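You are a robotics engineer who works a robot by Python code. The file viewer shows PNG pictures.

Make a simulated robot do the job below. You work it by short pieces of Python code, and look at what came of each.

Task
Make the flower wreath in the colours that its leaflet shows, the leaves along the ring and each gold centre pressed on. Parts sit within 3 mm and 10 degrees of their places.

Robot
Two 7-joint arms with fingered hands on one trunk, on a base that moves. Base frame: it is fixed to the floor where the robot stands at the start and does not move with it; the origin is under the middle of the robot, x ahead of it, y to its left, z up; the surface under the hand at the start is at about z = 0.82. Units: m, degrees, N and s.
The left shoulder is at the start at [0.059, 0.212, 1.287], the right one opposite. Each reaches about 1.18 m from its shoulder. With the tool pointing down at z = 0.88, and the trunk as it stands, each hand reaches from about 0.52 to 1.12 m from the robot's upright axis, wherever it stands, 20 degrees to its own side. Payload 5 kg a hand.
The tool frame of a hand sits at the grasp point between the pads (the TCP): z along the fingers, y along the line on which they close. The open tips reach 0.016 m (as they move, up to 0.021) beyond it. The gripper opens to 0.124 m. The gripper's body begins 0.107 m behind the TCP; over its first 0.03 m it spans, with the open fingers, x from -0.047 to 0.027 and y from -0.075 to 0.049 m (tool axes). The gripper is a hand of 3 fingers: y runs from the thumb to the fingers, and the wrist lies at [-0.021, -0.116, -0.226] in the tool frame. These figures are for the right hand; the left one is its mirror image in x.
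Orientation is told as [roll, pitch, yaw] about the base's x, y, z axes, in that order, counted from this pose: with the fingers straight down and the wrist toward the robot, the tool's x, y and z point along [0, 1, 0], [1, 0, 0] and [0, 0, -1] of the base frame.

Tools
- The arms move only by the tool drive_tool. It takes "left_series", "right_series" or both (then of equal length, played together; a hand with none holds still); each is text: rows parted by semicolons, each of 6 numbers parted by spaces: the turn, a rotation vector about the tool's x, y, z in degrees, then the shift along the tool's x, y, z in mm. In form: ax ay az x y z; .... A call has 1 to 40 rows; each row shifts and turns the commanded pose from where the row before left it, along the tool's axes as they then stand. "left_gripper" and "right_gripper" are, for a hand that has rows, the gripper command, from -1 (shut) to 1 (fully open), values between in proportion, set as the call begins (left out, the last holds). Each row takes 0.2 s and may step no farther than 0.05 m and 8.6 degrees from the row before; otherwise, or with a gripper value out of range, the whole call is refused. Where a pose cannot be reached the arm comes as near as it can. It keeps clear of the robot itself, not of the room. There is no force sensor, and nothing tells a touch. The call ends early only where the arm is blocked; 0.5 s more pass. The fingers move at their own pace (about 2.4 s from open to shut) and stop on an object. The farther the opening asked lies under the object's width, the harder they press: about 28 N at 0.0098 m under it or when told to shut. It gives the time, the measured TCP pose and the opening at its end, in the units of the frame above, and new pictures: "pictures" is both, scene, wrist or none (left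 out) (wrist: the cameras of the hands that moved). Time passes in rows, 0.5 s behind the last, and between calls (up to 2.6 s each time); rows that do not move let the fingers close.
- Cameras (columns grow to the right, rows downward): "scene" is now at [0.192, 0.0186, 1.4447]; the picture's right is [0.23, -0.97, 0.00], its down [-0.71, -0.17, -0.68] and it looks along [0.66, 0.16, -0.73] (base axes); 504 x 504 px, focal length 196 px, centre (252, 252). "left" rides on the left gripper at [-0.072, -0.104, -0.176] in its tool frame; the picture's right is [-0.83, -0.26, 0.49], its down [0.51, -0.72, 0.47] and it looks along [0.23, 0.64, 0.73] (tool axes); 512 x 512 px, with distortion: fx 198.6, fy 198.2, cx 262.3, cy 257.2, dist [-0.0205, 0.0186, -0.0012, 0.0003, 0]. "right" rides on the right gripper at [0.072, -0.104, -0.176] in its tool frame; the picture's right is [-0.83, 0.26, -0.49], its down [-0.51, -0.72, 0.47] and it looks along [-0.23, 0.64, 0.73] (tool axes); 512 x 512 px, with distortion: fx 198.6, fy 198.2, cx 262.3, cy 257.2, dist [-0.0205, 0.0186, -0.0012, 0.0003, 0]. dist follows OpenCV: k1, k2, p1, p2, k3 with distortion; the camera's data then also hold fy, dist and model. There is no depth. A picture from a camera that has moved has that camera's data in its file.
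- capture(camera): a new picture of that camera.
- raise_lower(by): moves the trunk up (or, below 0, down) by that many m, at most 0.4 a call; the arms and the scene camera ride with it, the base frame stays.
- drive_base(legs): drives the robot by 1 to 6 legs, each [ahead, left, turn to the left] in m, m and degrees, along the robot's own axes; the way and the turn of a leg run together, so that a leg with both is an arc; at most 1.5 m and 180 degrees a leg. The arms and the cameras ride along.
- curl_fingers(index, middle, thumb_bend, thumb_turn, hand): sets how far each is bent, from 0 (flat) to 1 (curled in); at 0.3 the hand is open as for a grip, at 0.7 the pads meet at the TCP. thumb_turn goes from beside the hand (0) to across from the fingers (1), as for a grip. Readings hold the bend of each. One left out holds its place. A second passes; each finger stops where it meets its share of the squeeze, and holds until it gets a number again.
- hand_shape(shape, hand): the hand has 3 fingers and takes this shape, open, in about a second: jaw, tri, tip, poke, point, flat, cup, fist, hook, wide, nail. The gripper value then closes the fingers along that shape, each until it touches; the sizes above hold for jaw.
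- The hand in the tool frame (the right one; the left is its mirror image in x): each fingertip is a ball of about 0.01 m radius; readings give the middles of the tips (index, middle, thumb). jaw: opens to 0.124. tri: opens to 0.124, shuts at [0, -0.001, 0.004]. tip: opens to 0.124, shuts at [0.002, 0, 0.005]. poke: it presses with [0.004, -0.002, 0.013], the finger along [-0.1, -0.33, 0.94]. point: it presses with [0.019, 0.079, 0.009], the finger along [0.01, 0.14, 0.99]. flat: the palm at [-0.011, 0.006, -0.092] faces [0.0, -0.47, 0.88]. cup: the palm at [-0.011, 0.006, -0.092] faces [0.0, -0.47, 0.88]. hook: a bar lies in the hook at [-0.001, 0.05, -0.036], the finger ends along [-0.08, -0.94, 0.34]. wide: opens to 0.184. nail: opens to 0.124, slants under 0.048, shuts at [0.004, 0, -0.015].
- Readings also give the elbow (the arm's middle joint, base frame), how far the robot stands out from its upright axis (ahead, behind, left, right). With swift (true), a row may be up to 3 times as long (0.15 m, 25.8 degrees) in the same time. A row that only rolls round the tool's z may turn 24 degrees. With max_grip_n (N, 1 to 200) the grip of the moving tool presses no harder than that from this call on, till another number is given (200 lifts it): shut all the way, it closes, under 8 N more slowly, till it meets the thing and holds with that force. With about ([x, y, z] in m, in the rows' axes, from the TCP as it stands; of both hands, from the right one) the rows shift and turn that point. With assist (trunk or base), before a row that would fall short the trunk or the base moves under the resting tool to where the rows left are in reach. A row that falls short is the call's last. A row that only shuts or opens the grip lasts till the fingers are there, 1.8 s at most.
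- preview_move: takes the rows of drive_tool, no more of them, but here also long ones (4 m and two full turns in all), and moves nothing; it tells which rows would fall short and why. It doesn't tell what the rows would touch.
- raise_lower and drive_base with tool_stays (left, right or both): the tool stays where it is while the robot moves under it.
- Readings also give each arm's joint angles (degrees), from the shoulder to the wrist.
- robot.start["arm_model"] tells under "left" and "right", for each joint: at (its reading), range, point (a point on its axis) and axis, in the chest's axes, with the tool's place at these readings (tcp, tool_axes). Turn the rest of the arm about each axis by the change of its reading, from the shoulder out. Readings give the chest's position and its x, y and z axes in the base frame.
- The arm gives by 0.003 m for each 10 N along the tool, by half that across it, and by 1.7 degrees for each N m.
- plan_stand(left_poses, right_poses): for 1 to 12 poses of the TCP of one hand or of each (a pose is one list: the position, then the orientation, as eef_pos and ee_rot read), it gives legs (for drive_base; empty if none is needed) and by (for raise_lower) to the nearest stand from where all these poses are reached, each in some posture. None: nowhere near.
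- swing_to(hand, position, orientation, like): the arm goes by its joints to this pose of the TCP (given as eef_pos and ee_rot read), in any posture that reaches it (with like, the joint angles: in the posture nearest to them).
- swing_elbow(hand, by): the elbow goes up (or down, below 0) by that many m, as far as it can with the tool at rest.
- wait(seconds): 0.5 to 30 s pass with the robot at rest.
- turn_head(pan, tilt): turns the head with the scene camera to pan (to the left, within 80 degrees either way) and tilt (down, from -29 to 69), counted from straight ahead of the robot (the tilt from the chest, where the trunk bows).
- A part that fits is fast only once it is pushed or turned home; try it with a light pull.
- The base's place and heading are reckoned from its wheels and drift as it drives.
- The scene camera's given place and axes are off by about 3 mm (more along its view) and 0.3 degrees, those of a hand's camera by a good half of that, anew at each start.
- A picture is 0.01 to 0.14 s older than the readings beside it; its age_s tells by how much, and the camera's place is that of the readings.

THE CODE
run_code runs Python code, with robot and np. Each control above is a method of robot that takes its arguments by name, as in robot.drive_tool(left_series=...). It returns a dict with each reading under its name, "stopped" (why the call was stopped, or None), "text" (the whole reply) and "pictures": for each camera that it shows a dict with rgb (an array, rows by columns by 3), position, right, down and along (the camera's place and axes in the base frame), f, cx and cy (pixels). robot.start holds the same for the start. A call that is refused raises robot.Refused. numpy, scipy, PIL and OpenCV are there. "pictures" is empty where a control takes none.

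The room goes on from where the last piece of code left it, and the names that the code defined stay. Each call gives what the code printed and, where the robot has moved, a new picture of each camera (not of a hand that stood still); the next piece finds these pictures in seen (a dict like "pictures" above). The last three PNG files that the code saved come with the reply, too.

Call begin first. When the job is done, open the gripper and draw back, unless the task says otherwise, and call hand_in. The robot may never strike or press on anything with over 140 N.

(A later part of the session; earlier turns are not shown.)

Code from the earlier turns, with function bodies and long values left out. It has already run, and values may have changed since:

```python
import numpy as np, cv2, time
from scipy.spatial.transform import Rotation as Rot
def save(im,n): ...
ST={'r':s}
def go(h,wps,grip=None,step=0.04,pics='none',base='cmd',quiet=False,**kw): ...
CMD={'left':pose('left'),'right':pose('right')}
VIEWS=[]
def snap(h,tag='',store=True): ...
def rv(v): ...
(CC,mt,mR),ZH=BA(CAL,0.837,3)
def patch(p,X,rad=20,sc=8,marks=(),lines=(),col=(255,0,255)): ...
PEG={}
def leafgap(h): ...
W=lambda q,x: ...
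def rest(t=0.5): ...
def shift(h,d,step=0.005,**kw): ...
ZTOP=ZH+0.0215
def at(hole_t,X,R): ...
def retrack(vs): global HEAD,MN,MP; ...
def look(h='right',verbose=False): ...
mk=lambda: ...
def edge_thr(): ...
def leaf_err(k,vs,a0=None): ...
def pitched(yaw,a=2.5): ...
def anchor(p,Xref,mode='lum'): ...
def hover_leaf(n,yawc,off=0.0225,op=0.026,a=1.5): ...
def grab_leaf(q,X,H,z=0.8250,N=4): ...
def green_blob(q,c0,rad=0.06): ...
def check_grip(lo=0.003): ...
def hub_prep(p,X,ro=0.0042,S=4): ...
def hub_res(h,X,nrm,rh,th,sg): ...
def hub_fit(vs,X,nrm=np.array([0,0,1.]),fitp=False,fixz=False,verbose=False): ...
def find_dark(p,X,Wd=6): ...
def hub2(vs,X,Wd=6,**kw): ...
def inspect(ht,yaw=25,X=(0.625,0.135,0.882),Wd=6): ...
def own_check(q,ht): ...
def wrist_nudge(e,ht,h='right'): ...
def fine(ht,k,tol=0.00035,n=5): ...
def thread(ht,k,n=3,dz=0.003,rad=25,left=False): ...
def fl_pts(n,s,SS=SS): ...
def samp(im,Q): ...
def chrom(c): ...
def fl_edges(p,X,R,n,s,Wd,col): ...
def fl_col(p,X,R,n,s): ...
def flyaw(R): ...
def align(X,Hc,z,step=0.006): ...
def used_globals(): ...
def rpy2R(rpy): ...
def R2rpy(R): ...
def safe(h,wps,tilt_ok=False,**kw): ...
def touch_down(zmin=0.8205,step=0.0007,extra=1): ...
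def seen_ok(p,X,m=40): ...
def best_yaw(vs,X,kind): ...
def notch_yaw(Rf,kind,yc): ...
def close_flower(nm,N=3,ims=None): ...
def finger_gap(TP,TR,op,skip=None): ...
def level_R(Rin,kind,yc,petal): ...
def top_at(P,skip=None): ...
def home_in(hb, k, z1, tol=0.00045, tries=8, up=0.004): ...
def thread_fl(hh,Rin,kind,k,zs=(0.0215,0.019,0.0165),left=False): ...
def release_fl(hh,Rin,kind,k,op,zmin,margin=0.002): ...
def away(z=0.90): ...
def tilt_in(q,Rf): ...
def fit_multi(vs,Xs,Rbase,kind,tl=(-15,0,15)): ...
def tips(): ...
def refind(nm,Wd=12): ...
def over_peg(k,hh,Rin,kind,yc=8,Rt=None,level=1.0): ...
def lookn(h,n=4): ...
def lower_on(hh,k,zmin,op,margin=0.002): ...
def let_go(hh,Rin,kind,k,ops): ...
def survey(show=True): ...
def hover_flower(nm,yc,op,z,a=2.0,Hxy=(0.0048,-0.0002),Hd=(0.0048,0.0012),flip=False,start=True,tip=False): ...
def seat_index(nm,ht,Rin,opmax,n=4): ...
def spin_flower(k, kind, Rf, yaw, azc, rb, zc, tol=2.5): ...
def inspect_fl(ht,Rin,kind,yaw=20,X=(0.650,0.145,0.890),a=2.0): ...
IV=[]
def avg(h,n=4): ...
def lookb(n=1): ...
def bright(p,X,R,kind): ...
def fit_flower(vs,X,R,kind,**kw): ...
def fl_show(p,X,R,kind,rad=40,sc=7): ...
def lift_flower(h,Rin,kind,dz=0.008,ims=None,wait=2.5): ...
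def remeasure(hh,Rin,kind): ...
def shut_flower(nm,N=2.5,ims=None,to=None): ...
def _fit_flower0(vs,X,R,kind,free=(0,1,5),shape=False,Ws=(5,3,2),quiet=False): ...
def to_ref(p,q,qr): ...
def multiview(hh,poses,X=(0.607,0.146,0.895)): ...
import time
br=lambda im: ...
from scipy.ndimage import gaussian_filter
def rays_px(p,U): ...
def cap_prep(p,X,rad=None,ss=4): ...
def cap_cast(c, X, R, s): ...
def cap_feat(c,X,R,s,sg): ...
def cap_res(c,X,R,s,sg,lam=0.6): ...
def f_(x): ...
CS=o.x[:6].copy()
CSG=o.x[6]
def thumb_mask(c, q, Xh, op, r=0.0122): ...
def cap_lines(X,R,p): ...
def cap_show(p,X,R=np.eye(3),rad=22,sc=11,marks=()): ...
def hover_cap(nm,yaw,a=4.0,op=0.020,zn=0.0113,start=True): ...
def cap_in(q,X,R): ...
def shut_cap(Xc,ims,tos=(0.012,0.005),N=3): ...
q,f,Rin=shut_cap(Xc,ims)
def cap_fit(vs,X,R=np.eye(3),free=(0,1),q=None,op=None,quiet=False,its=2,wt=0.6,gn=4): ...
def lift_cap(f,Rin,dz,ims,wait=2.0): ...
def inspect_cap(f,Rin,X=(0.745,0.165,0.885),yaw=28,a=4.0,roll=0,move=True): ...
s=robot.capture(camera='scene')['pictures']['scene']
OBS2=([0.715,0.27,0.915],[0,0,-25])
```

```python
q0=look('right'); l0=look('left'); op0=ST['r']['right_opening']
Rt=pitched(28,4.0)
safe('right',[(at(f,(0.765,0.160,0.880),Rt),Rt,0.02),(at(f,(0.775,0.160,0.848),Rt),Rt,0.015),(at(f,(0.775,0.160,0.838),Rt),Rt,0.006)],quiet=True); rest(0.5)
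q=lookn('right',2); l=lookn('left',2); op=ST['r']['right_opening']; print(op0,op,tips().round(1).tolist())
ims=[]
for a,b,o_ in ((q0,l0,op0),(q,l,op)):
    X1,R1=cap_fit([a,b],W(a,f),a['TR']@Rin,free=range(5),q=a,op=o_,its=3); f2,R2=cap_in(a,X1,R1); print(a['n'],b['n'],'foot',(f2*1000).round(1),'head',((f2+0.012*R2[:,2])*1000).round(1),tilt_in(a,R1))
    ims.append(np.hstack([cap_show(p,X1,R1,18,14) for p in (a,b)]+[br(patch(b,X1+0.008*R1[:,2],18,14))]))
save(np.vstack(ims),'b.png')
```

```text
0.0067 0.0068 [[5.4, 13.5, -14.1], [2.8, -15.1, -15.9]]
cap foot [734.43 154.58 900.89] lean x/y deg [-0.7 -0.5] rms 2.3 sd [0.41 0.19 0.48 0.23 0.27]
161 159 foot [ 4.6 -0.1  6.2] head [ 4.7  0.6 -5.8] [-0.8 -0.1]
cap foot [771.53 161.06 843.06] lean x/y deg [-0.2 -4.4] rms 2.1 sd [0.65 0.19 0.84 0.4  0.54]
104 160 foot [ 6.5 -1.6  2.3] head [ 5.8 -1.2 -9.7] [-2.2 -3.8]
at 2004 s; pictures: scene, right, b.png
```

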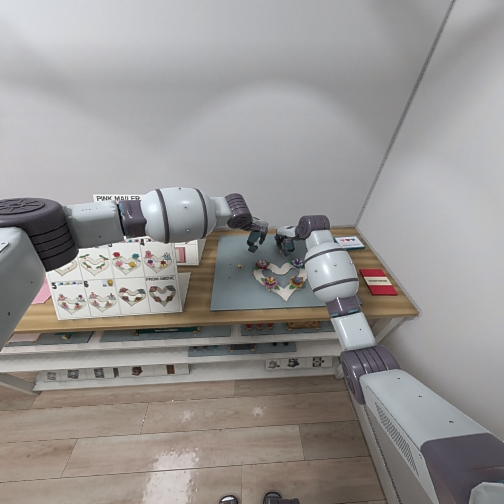

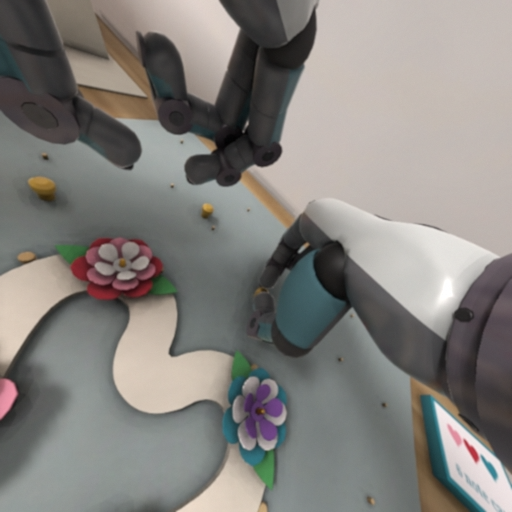

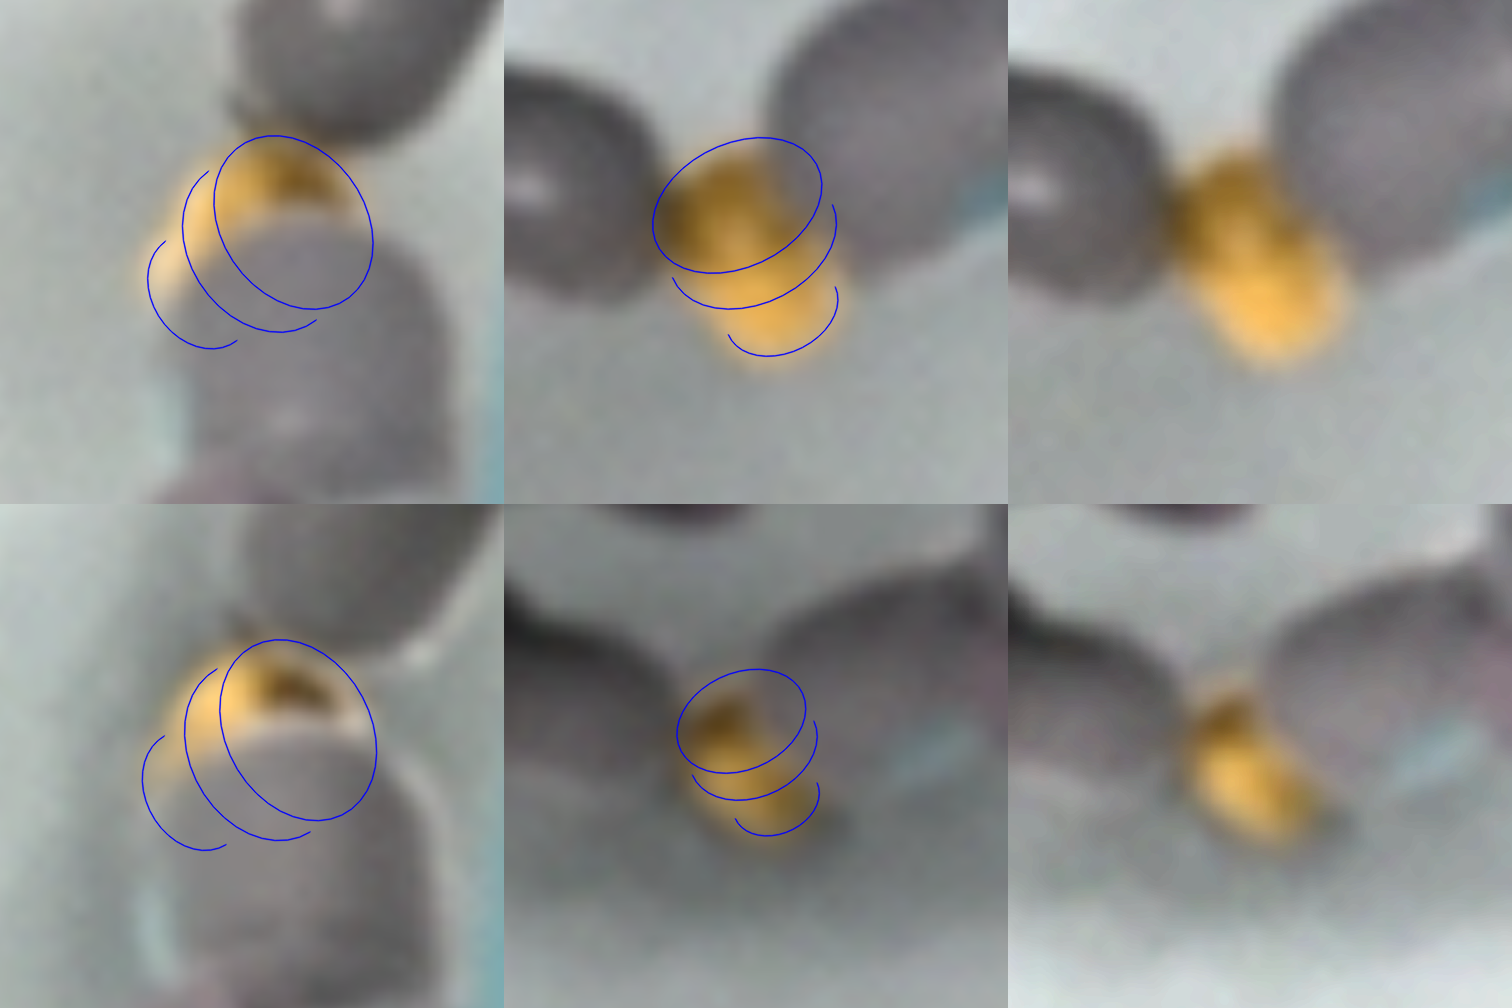

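```python
def cap_cast2(c,X,R,s,fing=None):
    rs,hs,rh,h1,rt,h2=s; o=(c['o']-X)@R*1e3; D=c['D']@R; N=len(D); T=np.full(N,np.inf); NN=np.zeros((N,3)); ID=np.zeros(N,int)
    def fr(r0,z0,r1,z1,i):
        k=(r1-r0)/(z1-z0); ro=r0+k*(o[2]-z0)
        a=D[:,0]**2+D[:,1]**2-k*k*D[:,2]**2; b=o[0]*D[:,0]+o[1]*D[:,1]-k*ro*D[:,2]; cc=o[0]**2+o[1]**2-ro*ro
        ds=b*b-a*cc; m=ds>0; sq=np.sqrt(np.maximum(ds,0))
        for t in ((-b-sq)/a,(-b+sq)/a):
            z=o[2]+t*D[:,2]; w=m&(z>=z0)&(z<=z1)&(t>0)&(t<T)
            P=o[:2]+t[w,None]*D[w,:2]; T[w]=t[w]; ID[w]=i; NN[w]=np.c_[P/np.linalg.norm(P,axis=1)[:,None],np.full(w.sum(),-k)]/np.hypot(1,k)
    fr(rs,0,rs,hs,1); fr(rh,hs,rh,h1,2); fr(rh,h1,rt,h2,3)
    for z,r,sg,i in ((h2,rt,1,4),(hs,rh,-1,5),(0,rs,-1,6)):
        t=(z-o[2])/D[:,2]; P=o[:2]+t[:,None]*D[:,:2]; w=((P**2).sum(1)<r*r)&(t<T)&(t>0); T[w]=t[w]; ID[w]=i; NN[w]=[0,0,sg]
    if fing is not None: ID[fing*1e3<T]=0
    return ID,NN@R.T
def fing_depth(c,q,tp):
    # depth of the two finger capsules along each ray; tp: ball centres in the tool frame
    D=c['D']; T=np.full(len(D),np.inf)
    for A,d in ((tp[0],np.array([0,0.94,-0.34])),(tp[1],np.array([0,-0.94,-0.34]))):
        for s in np.arange(0,0.03,0.002):
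            P=W(q,A+s*d)-c['o']; t=D@P; h=0.0101**2-(P@P-t*t); w=h>0; T[w]=np.minimum(T[w],t[w]-np.sqrt(h[w]))
    return T
def cap_res2(c,X,R,sg=1.3):
    ID,NN=cap_cast2(c,X,R,CS,c.get('fing')); n,ss=c['n'],c['ss']; m=(ID>0)*1.0
    F=np.array([m,m*NN[:,0],m*NN[:,1],m*np.maximum(NN[:,2],0),(ID==1)*1.0]).reshape(-1,n*ss,n*ss); F=gaussian_filter(F,(0,sg*ss,sg*ss)).reshape(-1,n,ss,n,ss).mean((2,4))
    ok=c['ok']; y=(c['im'][...,0]-c['im'][...,2])[ok]; A=np.c_[F[:,ok].T,np.ones(ok.sum())]
    reg=np.diag([0,.4,.4,.2,.4,0]); w=np.linalg.lstsq(np.vstack([A,reg]),np.r_[y,np.zeros(6)],rcond=None)[0]
    return np.r_[A@w-y,reg@w],w,F
def axR(u):
    u=u/np.linalg.norm(u); a=np.cross([0.3,0.1,0.2] if abs(u@[0.8,0.27,0.53])<0.9 else [0,1,0],u); a/=np.linalg.norm(a); return np.c_[a,np.cross(u,a),u]
def cap_any(vs,q,C,us,op,yc=0.0012,fingers=True,ss=3):
    # C: guess of the middle (9 mm up the axis); us: start axes (world)
    cs=[cap_prep(p,C-[0,0,0.009],rad=int(0.016*198/np.linalg.norm(C-p['position'])*1.15)+2,ss=ss) for p in vs]
    tp=np.array([[0.0046,yc+op/2+0.0103,-0.0143],[0.003,yc-op/2-0.0103,-0.0168]])
    for c in cs:
        if fingers: c['fing']=fing_depth(c,c['p'] if c['p']['h']=='right' else q,tp)
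        c['ok']=c['ok']&((c['im'][...,0]-c['im'][...,2])>-22)
    out=[]
    for u in us:
        R0_=axR(np.array(u,float)); x=np.zeros(5)
        def un(x): Rn=R0_@rv(np.radians([6*x[3],6*x[4],0])); return C+x[:3]*1e-3-0.009*Rn[:,2],Rn
        f=lambda x:np.concatenate([cap_res2(c,*un(x))[0] for c in cs]+[0.3*x]); r=f(x)
        for g in range(9):
            J=np.array([(f(x+0.4*e)-f(x-0.4*e))/0.8 for e in np.eye(5)]).T; d=np.clip(-np.linalg.lstsq(J,r,rcond=None)[0],-2,2); okk=False
            for s in (1,0.4,0.15):
                r2=f(x+s*d)
                if r2@r2<r@r: x=x+s*d; r=r2; okk=True; break
            if not okk or np.abs(d).max()<0.06: break
        out.append((np.sqrt(np.mean(r*r)),)+un(x))
    out.sort(key=lambda o:o[0]); return out,cs
def cap_dbg(cs,X,R,sz=300):
    ims=[]
    for c in cs:
        r,w,F=cap_res2(c,X,R); m=np.tensordot(w[:5],F,1)+w[5]; y=c['im'][...,0]-c['im'][...,2]
        rs_=lambda a:cv2.resize(np.clip(a,0,255).astype(np.uint8),(sz,sz),interpolation=cv2.INTER_CUBIC)
        ims.append(np.hstack([rs_(c['im']*min(2.2,150/c['im'].mean()))]+[np.dstack([rs_(a)]*3) for a in (y*1.8+20,m*1.8+20,(y-m)*c['ok']*4+128)]))
    return np.vstack(ims)
t0=time.time()
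us=[q0['TR']@np.array([np.sin(a),0,-np.cos(a)]) for a in np.radians([0,45,90,135,180,225,270])]
out,cs=cap_any([q0,l0],q0,W(q0,np.array([0.005,0.001,-0.004])),us,op0)
for e,X1,R1 in out: print(round(e,2),'mid',(q0['TR'].T@(X1+0.009*R1[:,2]-q0['TP'])*1000).round(1),'axis in tool',(q0['TR'].T@R1[:,2]).round(2))
save(cap_dbg(cs,*out[0][1:]),'b.png'); print(time.time()-t0)
```

```text
2.71 mid [ 5.4 -0.5 -4.2] axis in tool [-0.07 -0.02 -1.  ]
2.73 mid [ 5.3 -0.3 -4.2] axis in tool [-0.07 -0.01 -1.  ]
2.99 mid [ 5.2  0.4 -2.8] axis in tool [-0.16 -0.15  0.98]
3.03 mid [ 5.2  0.  -3. ] axis in tool [-0.24 -0.03  0.97]
3.39 mid [ 6.4  0.  -5.5] axis in tool [-0.87  0.49  0.05]
3.67 mid [10.4 -1.6 -8.7] axis in tool [ 0.85 -0.5  -0.19]
3.81 mid [ 8.9  0.2 -5.6] axis in tool [ 0.71 -0.06  0.7 ]
10.178115129470825
at 2004 s; pictures: b.png
```

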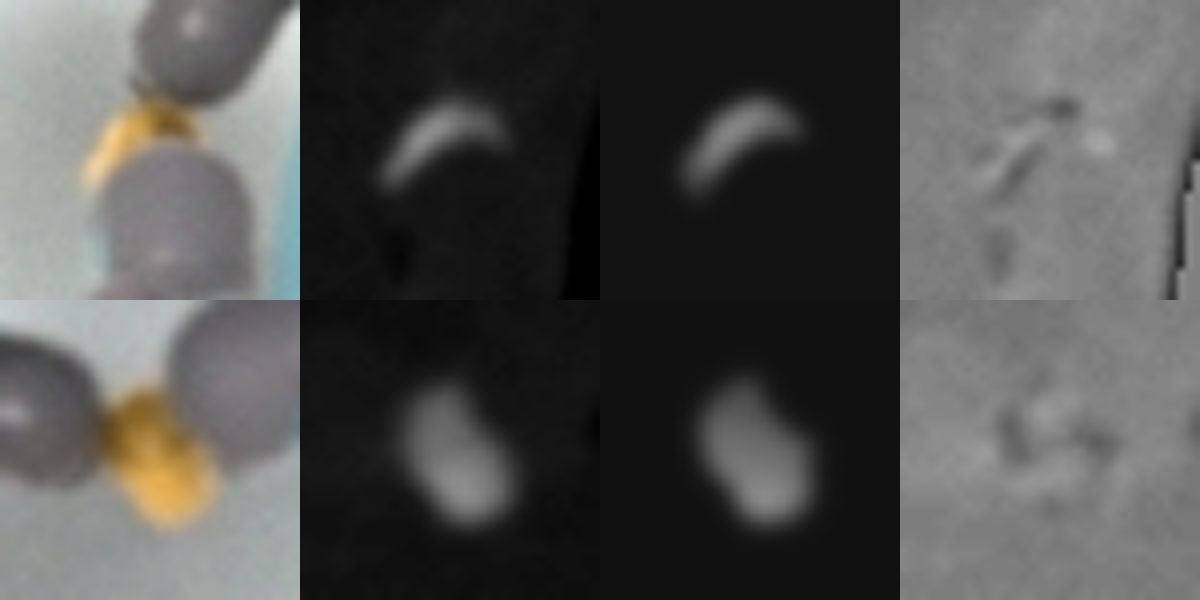

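```python
def cap_views(f,poses,X=(0.737,0.158,0.885)):
    LV=[];OV=[]
    for roll,yaw in poses:
        Rt=pitched(yaw,4.0)@rv(np.radians([0,roll,0])); safe('right',[(at(f,X,Rt),Rt,0.015)],quiet=True); rest(0.7); check_grip(0.0045)
        q=lookn('right',3); l=lookn('left',3); print(roll,yaw,q['n'],l['n'],round(q['med'],2),round(l['med'],2),ST['r']['right_opening'],tips().round(1).tolist())
        if not OV: qr=q
        LV.append(to_ref(l,q,qr)); OV.append(to_ref(q,q,qr))
    for p in OV: p['TP'],p['TR']=qr['TP'],qr['TR']
    return qr,LV,OV
safe('right',[(at(f,(0.772,0.16,0.885),pitched(28,4)),pitched(28,4),0.015)],quiet=True)
qr,LV,OV=cap_views(f,[(0,28),(16,24),(16,45)])
Xg=W(qr,f); Rg=qr['TR']@Rin
save(np.vstack([np.hstack([cap_show(p,Xg,Rg,16,15) for p in LV+OV[:1]]),np.hstack([br(patch(p,Xg+[0,0,0.008],16,15)) for p in LV+OV[:1]])]),'b.png')
```

```text
0 28 158 166 0.09 0.08 0.0068 [[5.4, 13.5, -14.1], [2.8, -15.1, -15.9]]
16 24 167 159 0.07 0.08 0.0063 [[5.4, 13.5, -14.1], [2.1, -14.3, -16.2]]
16 45 174 164 0.09 0.07 0.0063 [[5.4, 13.5, -14.1], [2.1, -14.3, -16.2]]
at 2012 s; pictures: scene, right, b.png
```

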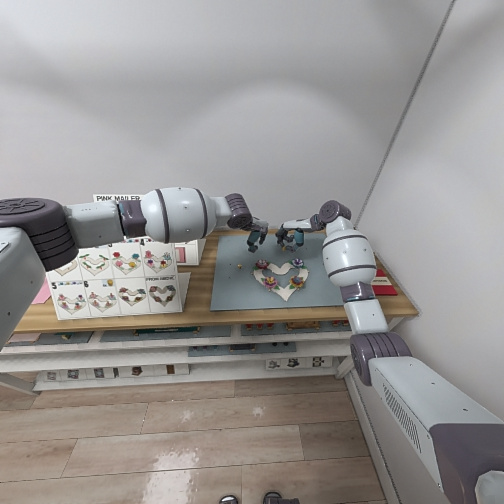

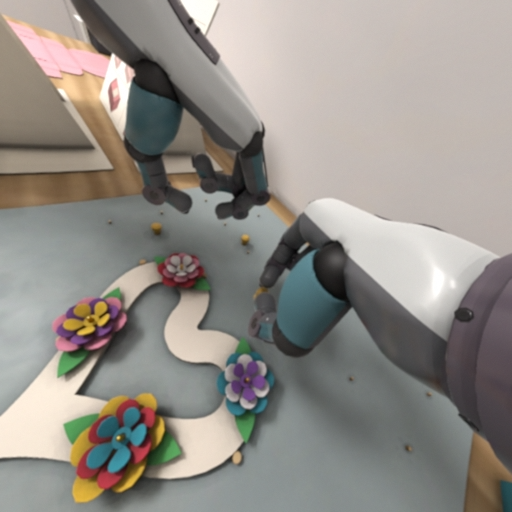

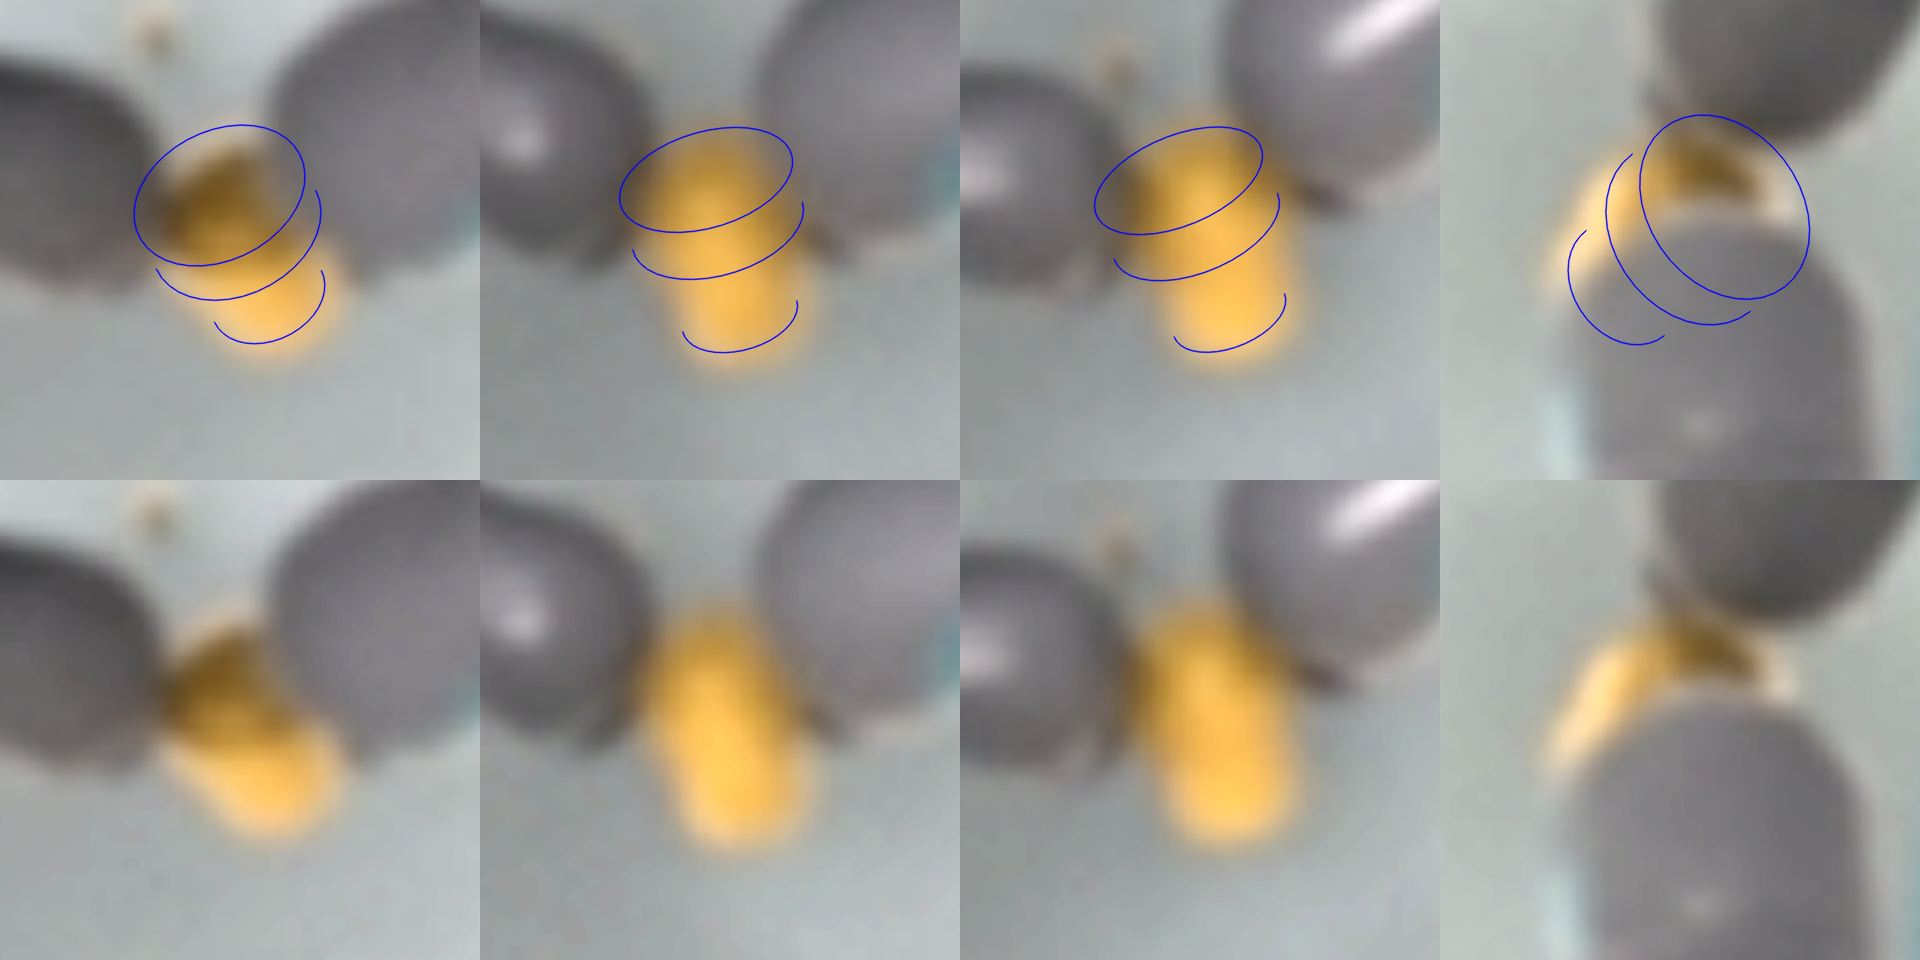

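```python
t0=time.time()
us=[qr['TR']@np.array([np.sin(a),0,-np.cos(a)]) for a in np.radians([0,-30,-60,-90,45,90,135,180,225])]
out,cs=cap_any(LV+OV[:1],qr,W(qr,np.array([0.005,0.0,-0.003])),us,0.0066,yc=0.0008)
for e,X1,R1 in out: print(round(e,2),'mid',(qr['TR'].T@(X1+0.009*R1[:,2]-qr['TP'])*1000).round(1),'axis in tool',(qr['TR'].T@R1[:,2]).round(2))
save(cap_dbg(cs,*out[0][1:],sz=260),'b.png'); print(time.time()-t0)
```

```text
2.77 mid [ 5.   0.1 -3.4] axis in tool [-0.04  0.01 -1.  ]
2.77 mid [ 5.  -0.  -3.4] axis in tool [-0.02  0.   -1.  ]
2.78 mid [ 5.  -0.  -3.4] axis in tool [-0.04  0.01 -1.  ]
3.42 mid [ 5.6  0.1 -2.6] axis in tool [-0.24 -0.03  0.97]
3.43 mid [ 5.8  0.1 -2.9] axis in tool [-0.16 -0.08  0.98]
3.49 mid [ 3.9  1.1 -2.4] axis in tool [-0.65  0.27 -0.71]
3.51 mid [ 4.2  0.9 -2.7] axis in tool [-0.69  0.23 -0.68]
4.45 mid [ 7.   0.6 -2.8] axis in tool [ 0.68 -0.12  0.72]
4.51 mid [ 2.2  1.  -0.4] axis in tool [ 0.98 -0.19  0.09]
21.39927577972412
at 2012 s; pictures: b.png
```

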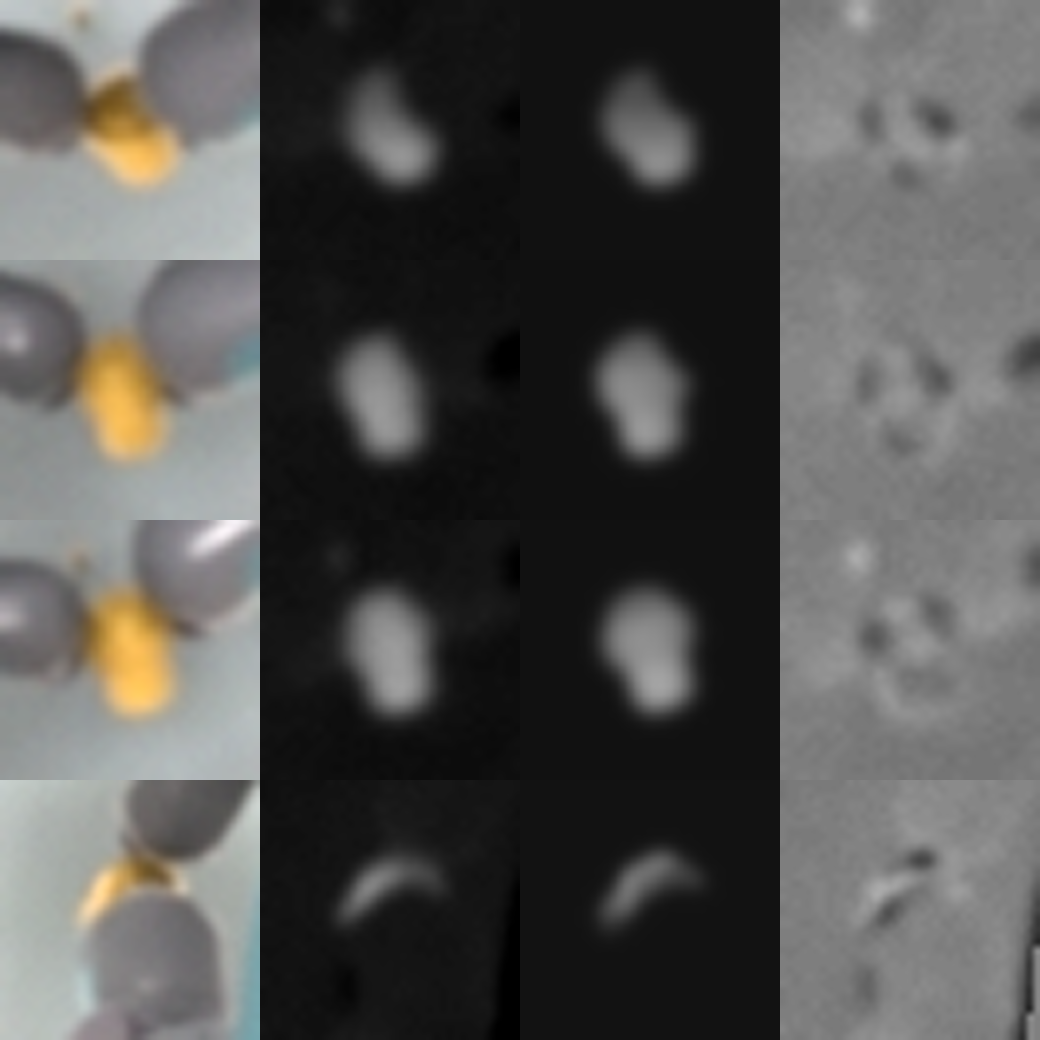

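```python
def more_views(f,poses,X=(0.737,0.158,0.885)):
    for roll,yaw in poses:
        Rt=pitched(yaw,4.0)@rv(np.radians([0,roll,0])); safe('right',[(at(f,X,Rt),Rt,0.015)],quiet=True); rest(0.7); check_grip(0.0045)
        q=lookn('right',3); l=lookn('left',3); print(roll,yaw,q['n'],l['n'],round(q['med'],2),round(l['med'],2),ST['r']['right_opening'],tips().round(1).tolist())
        LV.append(to_ref(l,q,qr)); OV.append(to_ref(q,q,qr)); OV[-1]['TP'],OV[-1]['TR']=qr['TP'],qr['TR']
def fing_mask(c,q,op,yc,r=0.0118,which=(0,1)):
    n,ss=c['n'],c['ss']; D=c['D'].reshape(n*ss,n*ss,3)[ss//2::ss,ss//2::ss].reshape(-1,3); m=np.zeros(len(D),bool)
    for i in which:
        sg=1-2*i; A=np.array([[0.0046,0.003][i],yc+sg*(op/2+0.0103),[-0.0143,-0.0168][i]])
        for P,rr in [(A+s*np.array([0,sg*0.94,-0.34]),r) for s in np.arange(0,0.03,0.003)]+[(A+np.array([dx,-sg*0.005,0.0095]),0.0035) for dx in (-0.003,0,0.003)]:
            P=W(q,P)-c['o']; t=D@P; m|=(P@P-t*t<rr*rr)
    return m.reshape(n,n)
def foot_fit(vs,q,X,R,op,free=range(5),wt=1.0,yc=0.0008,quiet=False,rs=None):
    Xi,Ri=np.array(X),np.array(R); free=list(free); x=np.zeros(6); cs=[cap_prep(p,Xi) for p in vs]
    def un(x): Rn=rv(np.radians([5*x[3],5*x[4],0]))@Ri; return Xi+x[:3]*1e-3,Rn
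    for c in cs:
        c['ok']=c['ok']&~fing_mask(c,q,op,yc,which=(1,) if c['p']['h']=='right' else (0,1))&((c['im'][...,0]-c['im'][...,2])>-22)
        F=cap_feat(c,Xi,Ri,CS,1.0)[[0,3,6,9]].sum(0)>0.3; c['ok']&=cv2.dilate(F.astype(np.uint8),cv2.getStructuringElement(cv2.MORPH_ELLIPSE,(9,9)))>0
    f=lambda x:np.concatenate([cap_res(c,*un(x),CS+[x[5],0,0,0,0,0],CSG)[0] for c in cs]+[wt*x*np.array([1,1,1,6,6,1])]); r=f(x)
    for g in range(7):
        J=np.array([(f(x+0.3*np.eye(6)[j])-f(x-0.3*np.eye(6)[j]))/0.6 for j in free]).T; d=np.zeros(6); d[free]=np.clip(-np.linalg.lstsq(J,r,rcond=None)[0],-1.5,1.5)
        for s in (1,0.5,0.2):
            r2=f(x+s*d)
            if r2@r2<r@r: x=x+s*d; r=r2; break
        if np.abs(d).max()<0.04: break
    X,R=un(x); ft,Rt_=cap_in(q,X,R)
    if not quiet: print('foot in tool',(ft*1000).round(2),'axis',Rt_[:,2].round(3),'drs',round(x[5],2),'rms %.1f'%np.sqrt(np.mean(r*r)),'sd',(np.sqrt(np.diag(np.linalg.inv(J.T@J))*np.mean(r*r))*3).round(2))
    return X,R
more_views(f,[(16,62),(16,2)])
X1,R1=out[0][1:]
for vs in (LV,LV+OV[:1],LV+OV[-1:]):
    Xf,Rf=foot_fit(vs,qr,X1,R1,0.0065,free=range(6))
Xf,Rf=foot_fit(LV+OV[-2:],qr,X1,R1,0.0065,free=range(6))
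save(np.vstack([np.hstack([cap_show(p,Xf,Rf,14,14) for p in V]) for V in (LV,OV)]),'b.png')
```

```text
16 62 185 161 0.09 0.07 0.0064 [[5.4, 13.5, -14.1], [3.3, -14.5, -16.0]]
16 2 153 160 0.09 0.07 0.0064 [[5.4, 13.5, -14.1], [3.3, -14.5, -16.0]]
foot in tool [3.83 0.52 6.8 ] axis [-0.003 -0.003 -1.   ] drs 0.31 rms 1.9 sd [0.19 0.2  0.16 0.21 0.21 0.11]
foot in tool [4.42 0.37 6.37] axis [-0.007  0.009 -1.   ] drs 0.33 rms 2.1 sd [0.18 0.19 0.15 0.21 0.21 0.11]
foot in tool [4.22 0.4  6.51] axis [-0.002  0.012 -1.   ] drs 0.3 rms 2.0 sd [0.17 0.18 0.13 0.19 0.21 0.11]
foot in tool [4.45 0.32 6.37] axis [-0.013  0.023 -1.   ] drs 0.3 rms 2.1 sd [0.17 0.17 0.13 0.17 0.2  0.11]
at 2018 s; pictures: scene, right, b.png
```

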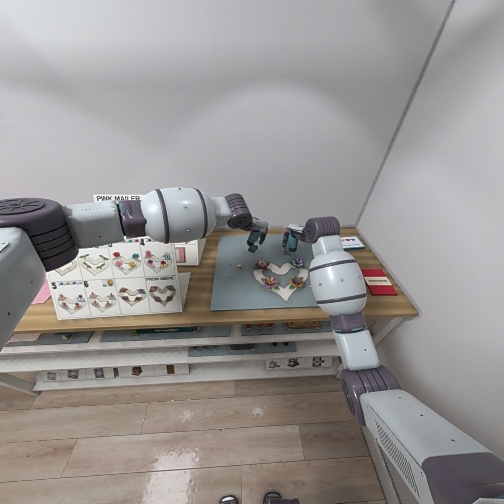

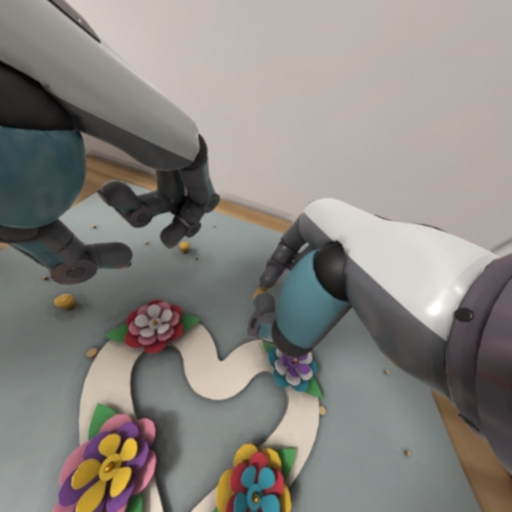

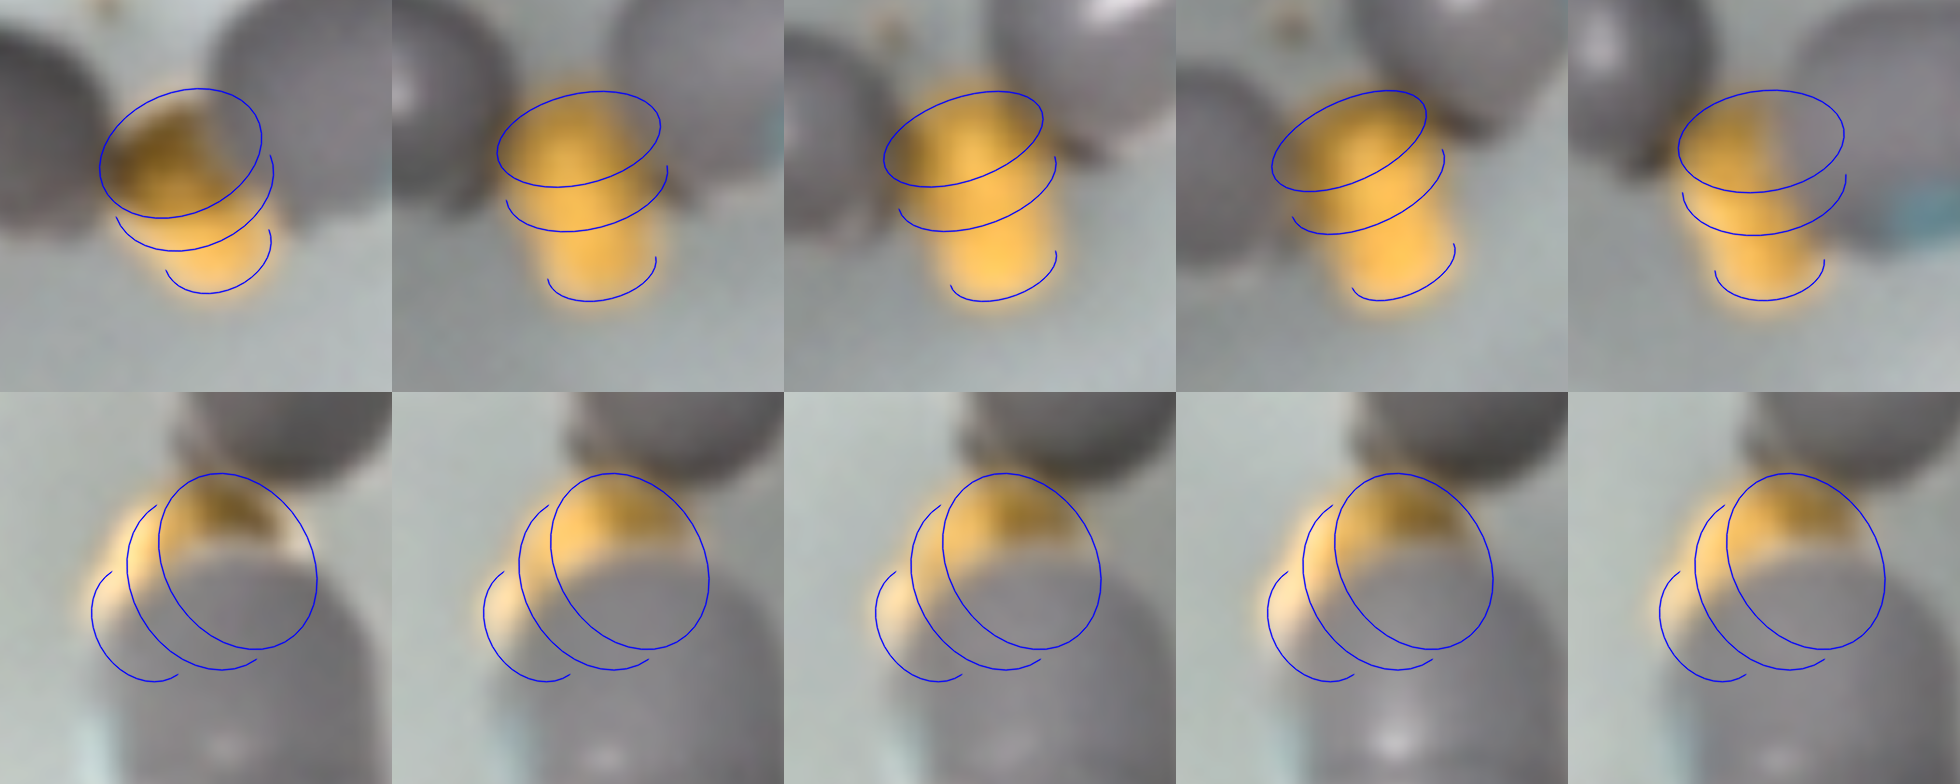

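```python
CS=np.array([5.0,9.5,6.95,14.3,4.25,17.0])
fc=np.array([0.0042,0.0004,0.0065]); Rc_in=axR(np.array([-0.005,0.012,-1.0]))
def cap_R(Rc_in,yaw):
    Ru=rpy2R([0,0,yaw]); u=Ru@Rc_in[:,2]; ax=np.cross(u,[0,0,1.]); return rv(ax*np.arcsin(np.linalg.norm(ax))/max(np.linalg.norm(ax),1e-9))@Ru
def cap_over(k,fc,Rc_in,yaw):
    Rt=cap_R(Rc_in,yaw); p=CMD['right'][0]; print('hand',R2rpy(Rt).round(1))
    safe('right',[(np.r_[p[:2],max(p[2],0.895)],CMD['right'][1],0.015),(at(fc,np.r_[PEG[k][:2],0.889],Rt),Rt,0.02),(at(fc,np.r_[PEG[k][:2],ZTOP+0.02],Rt),Rt,0.008)],quiet=True); rest(0.6); check_grip(0.0045)
    q=look(); e=np.r_[PEG[k][:2],ZTOP+0.009]-W(q,fc); shift('right',e+[0,0,0.003],0.005); shift('right',[0,0,-0.003],0.002); rest()
    return home_in(fc,k,ZTOP+0.0018,tol=0.0004)
def cap_pair(k,fc,Rc_in,left=True,n=2):
    q=lookn('right',n); X=W(q,fc); R=q['TR']@Rc_in; vs=[q]+([lookn('left',n)] if left else [])
    print('foot-peg',((X-PEG[k])*1000).round(2),ST['r']['right_opening'],tips().round(1).tolist(),q['dx'].round(1))
    return q,vs,np.vstack([cap_show(p,X,R,20,11,marks=[np.r_[PEG[k][:2],ZTOP]]) for p in vs])
snap('right'); snap('left'); retrack(VIEWS[-2:])
q,ok=cap_over('TR',fc,Rc_in,30); print(ok)
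q,vs,im=cap_pair('TR',fc,Rc_in,n=4); save(np.hstack([im,np.vstack([br(patch(p,W(q,fc)+[0,0,0.008],20,11)) for p in vs])]),'a.png')
```

```text
ring moved [-0.13 -0.04] [[0.8, -0.9], [0.1, 0.6]] heading 6.62
hand [-0.3 -0.7 30. ]
[[-1.3, 0.0, 30.3], [-0.3, 0.1, 29.2], [0.6, 0.3, 27.9], [0.7, 0.3, 26.9], [-0.1, -0.2, 25.5], [-0.2, -0.1, 24.1], [-0.1, -0.2, 23.1]]
True
foot-peg [ 0.11  0.17 23.08] 0.0064 [[5.4, 13.5, -14.1], [3.3, -14.5, -16.0]] [ 0.4 -0.6  0.3  0.4  0.2  0.3]
at 2031 s; pictures: scene, right, a.png
```

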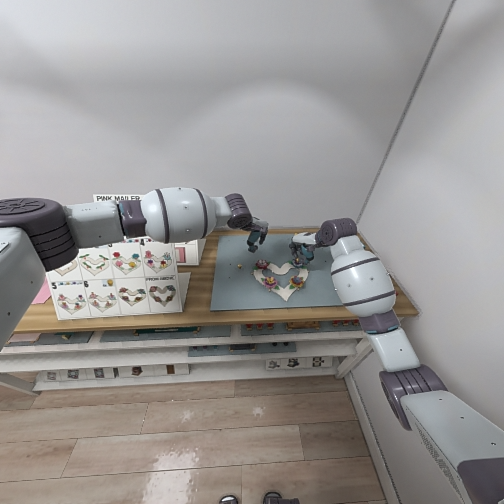

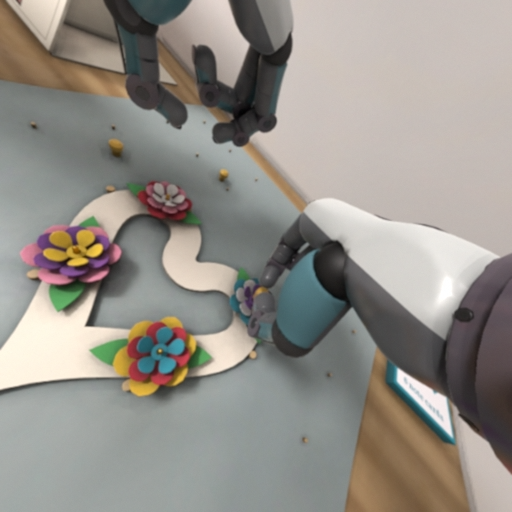

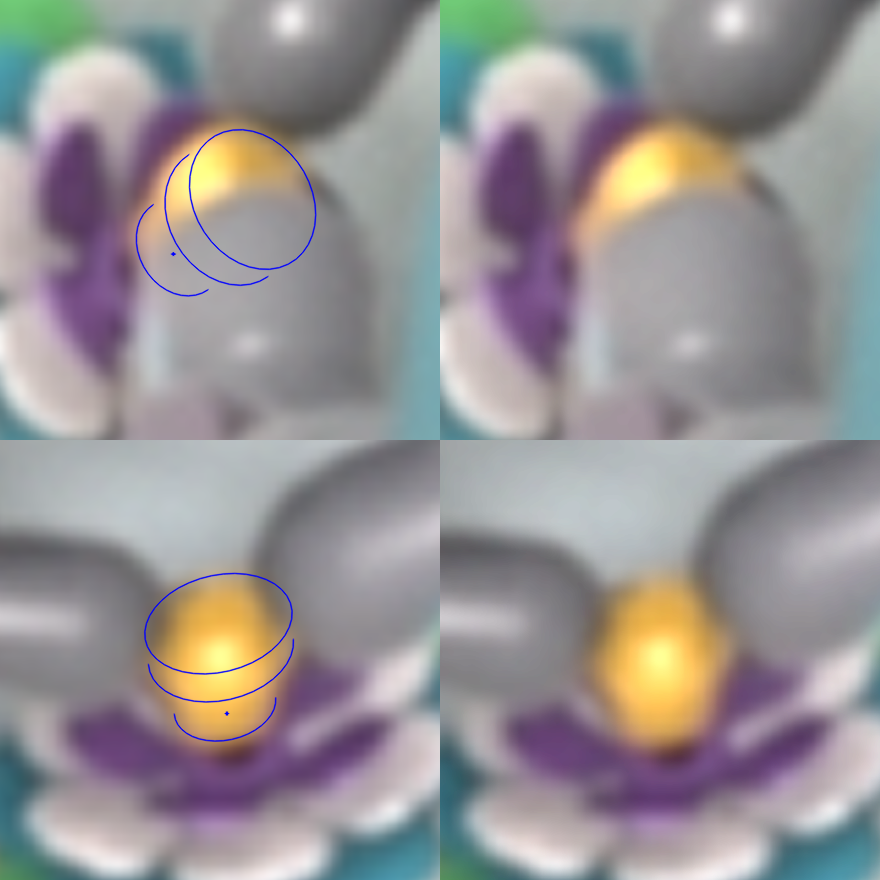

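```python
def cap_down(k,fc,Rc_in,zs=(0.0215,0.020,0.0185),left=True):
    ims=[]
    for z in zs:
        q=look(); X=W(q,fc); shift('right',[0,0,ZH+z-X[2]],0.001); rest()
        q,vs,im=cap_pair(k,fc,Rc_in,left,3); ims.append(im)
    save(np.hstack(ims),'a.png'); return q
q=cap_down('TR',fc,Rc_in)
```

```text
foot-peg [-0.06  0.09 22.01] 0.0066 [[5.4, 13.5, -14.1], [3.3, -14.5, -16.0]] [ 0.6 -0.   0.9  0.4  0.6 -1. ]
foot-peg [-0.35  0.39 19.76] 0.0066 [[5.4, 13.5, -14.1], [3.3, -14.5, -16.0]] [ 0.1 -0.3  0.5 -0.2  1.1 -3.1]
  !! fit right 184 0.08 [ 0.1 -0.3  0.5 -0.3  1.1 -3.1]
foot-peg [-0.33  0.37 18.78] 0.0066 [[5.4, 13.5, -14.1], [3.3, -14.5, -16.0]] [ 0.1 -0.6 -0.  -0.3  0.8 -2.4]
at 2034 s; pictures: scene, right, a.png
```

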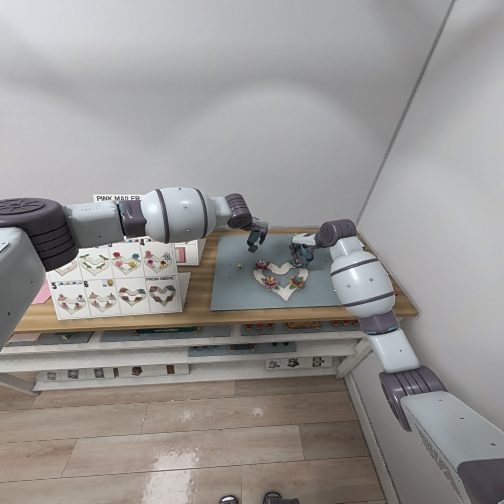

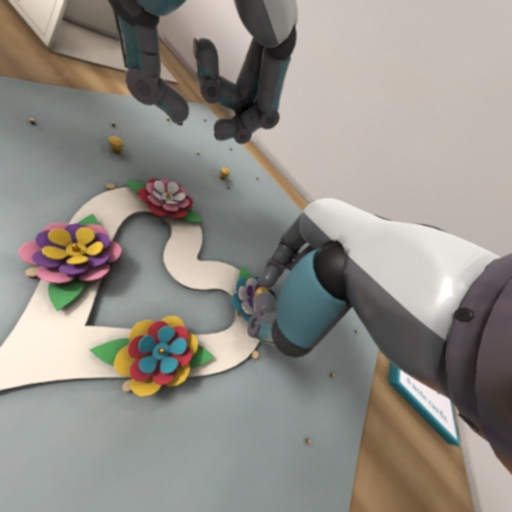

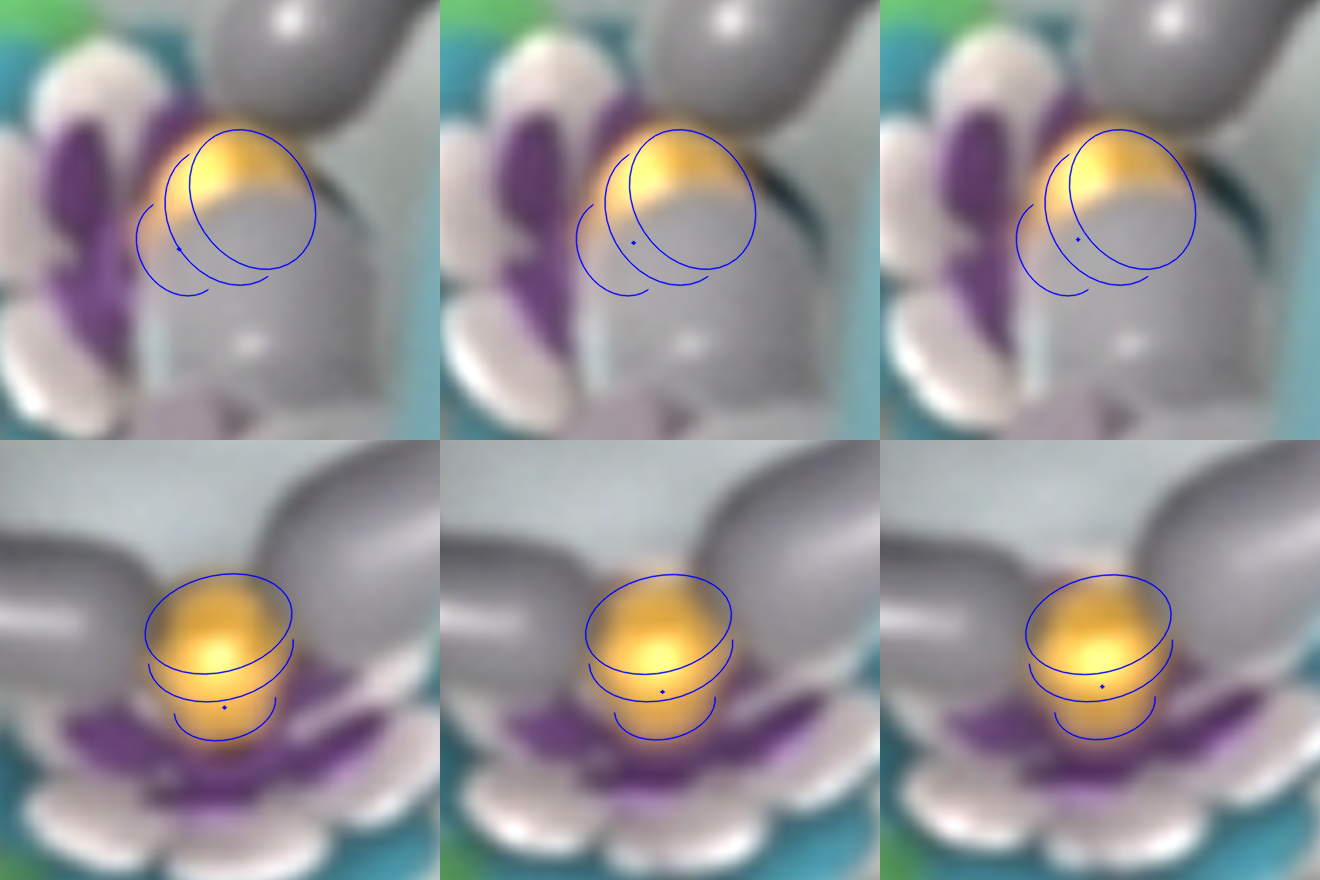

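```python
print(CMD['right'][0], ST['r']['right_eef_pos'])
q=cap_down('TR',fc,Rc_in,zs=(0.0176,0.0166)); print(CMD['right'][0], ST['r']['right_eef_pos'],q['TP'])
```

```text
[0.70217555 0.09074858 0.85784515] [0.7021, 0.0916, 0.8598]
foot-peg [-0.23  0.44 17.34] 0.0066 [[5.4, 13.5, -14.1], [3.3, -14.5, -16.0]] [-0.2  0.1  0.7  0.3  1.  -2.4]
foot-peg [-0.21  0.38 16.68] 0.0066 [[5.4, 13.5, -14.1], [3.3, -14.5, -16.0]] [ 0.1  0.2  0.6  0.2  0.9 -2.5]
[0.70217555 0.09074858 0.8559539 ] [0.7019, 0.0904, 0.859] [0.70255489 0.09129948 0.85832194]
at 2036 s; pictures: scene, a.png
```

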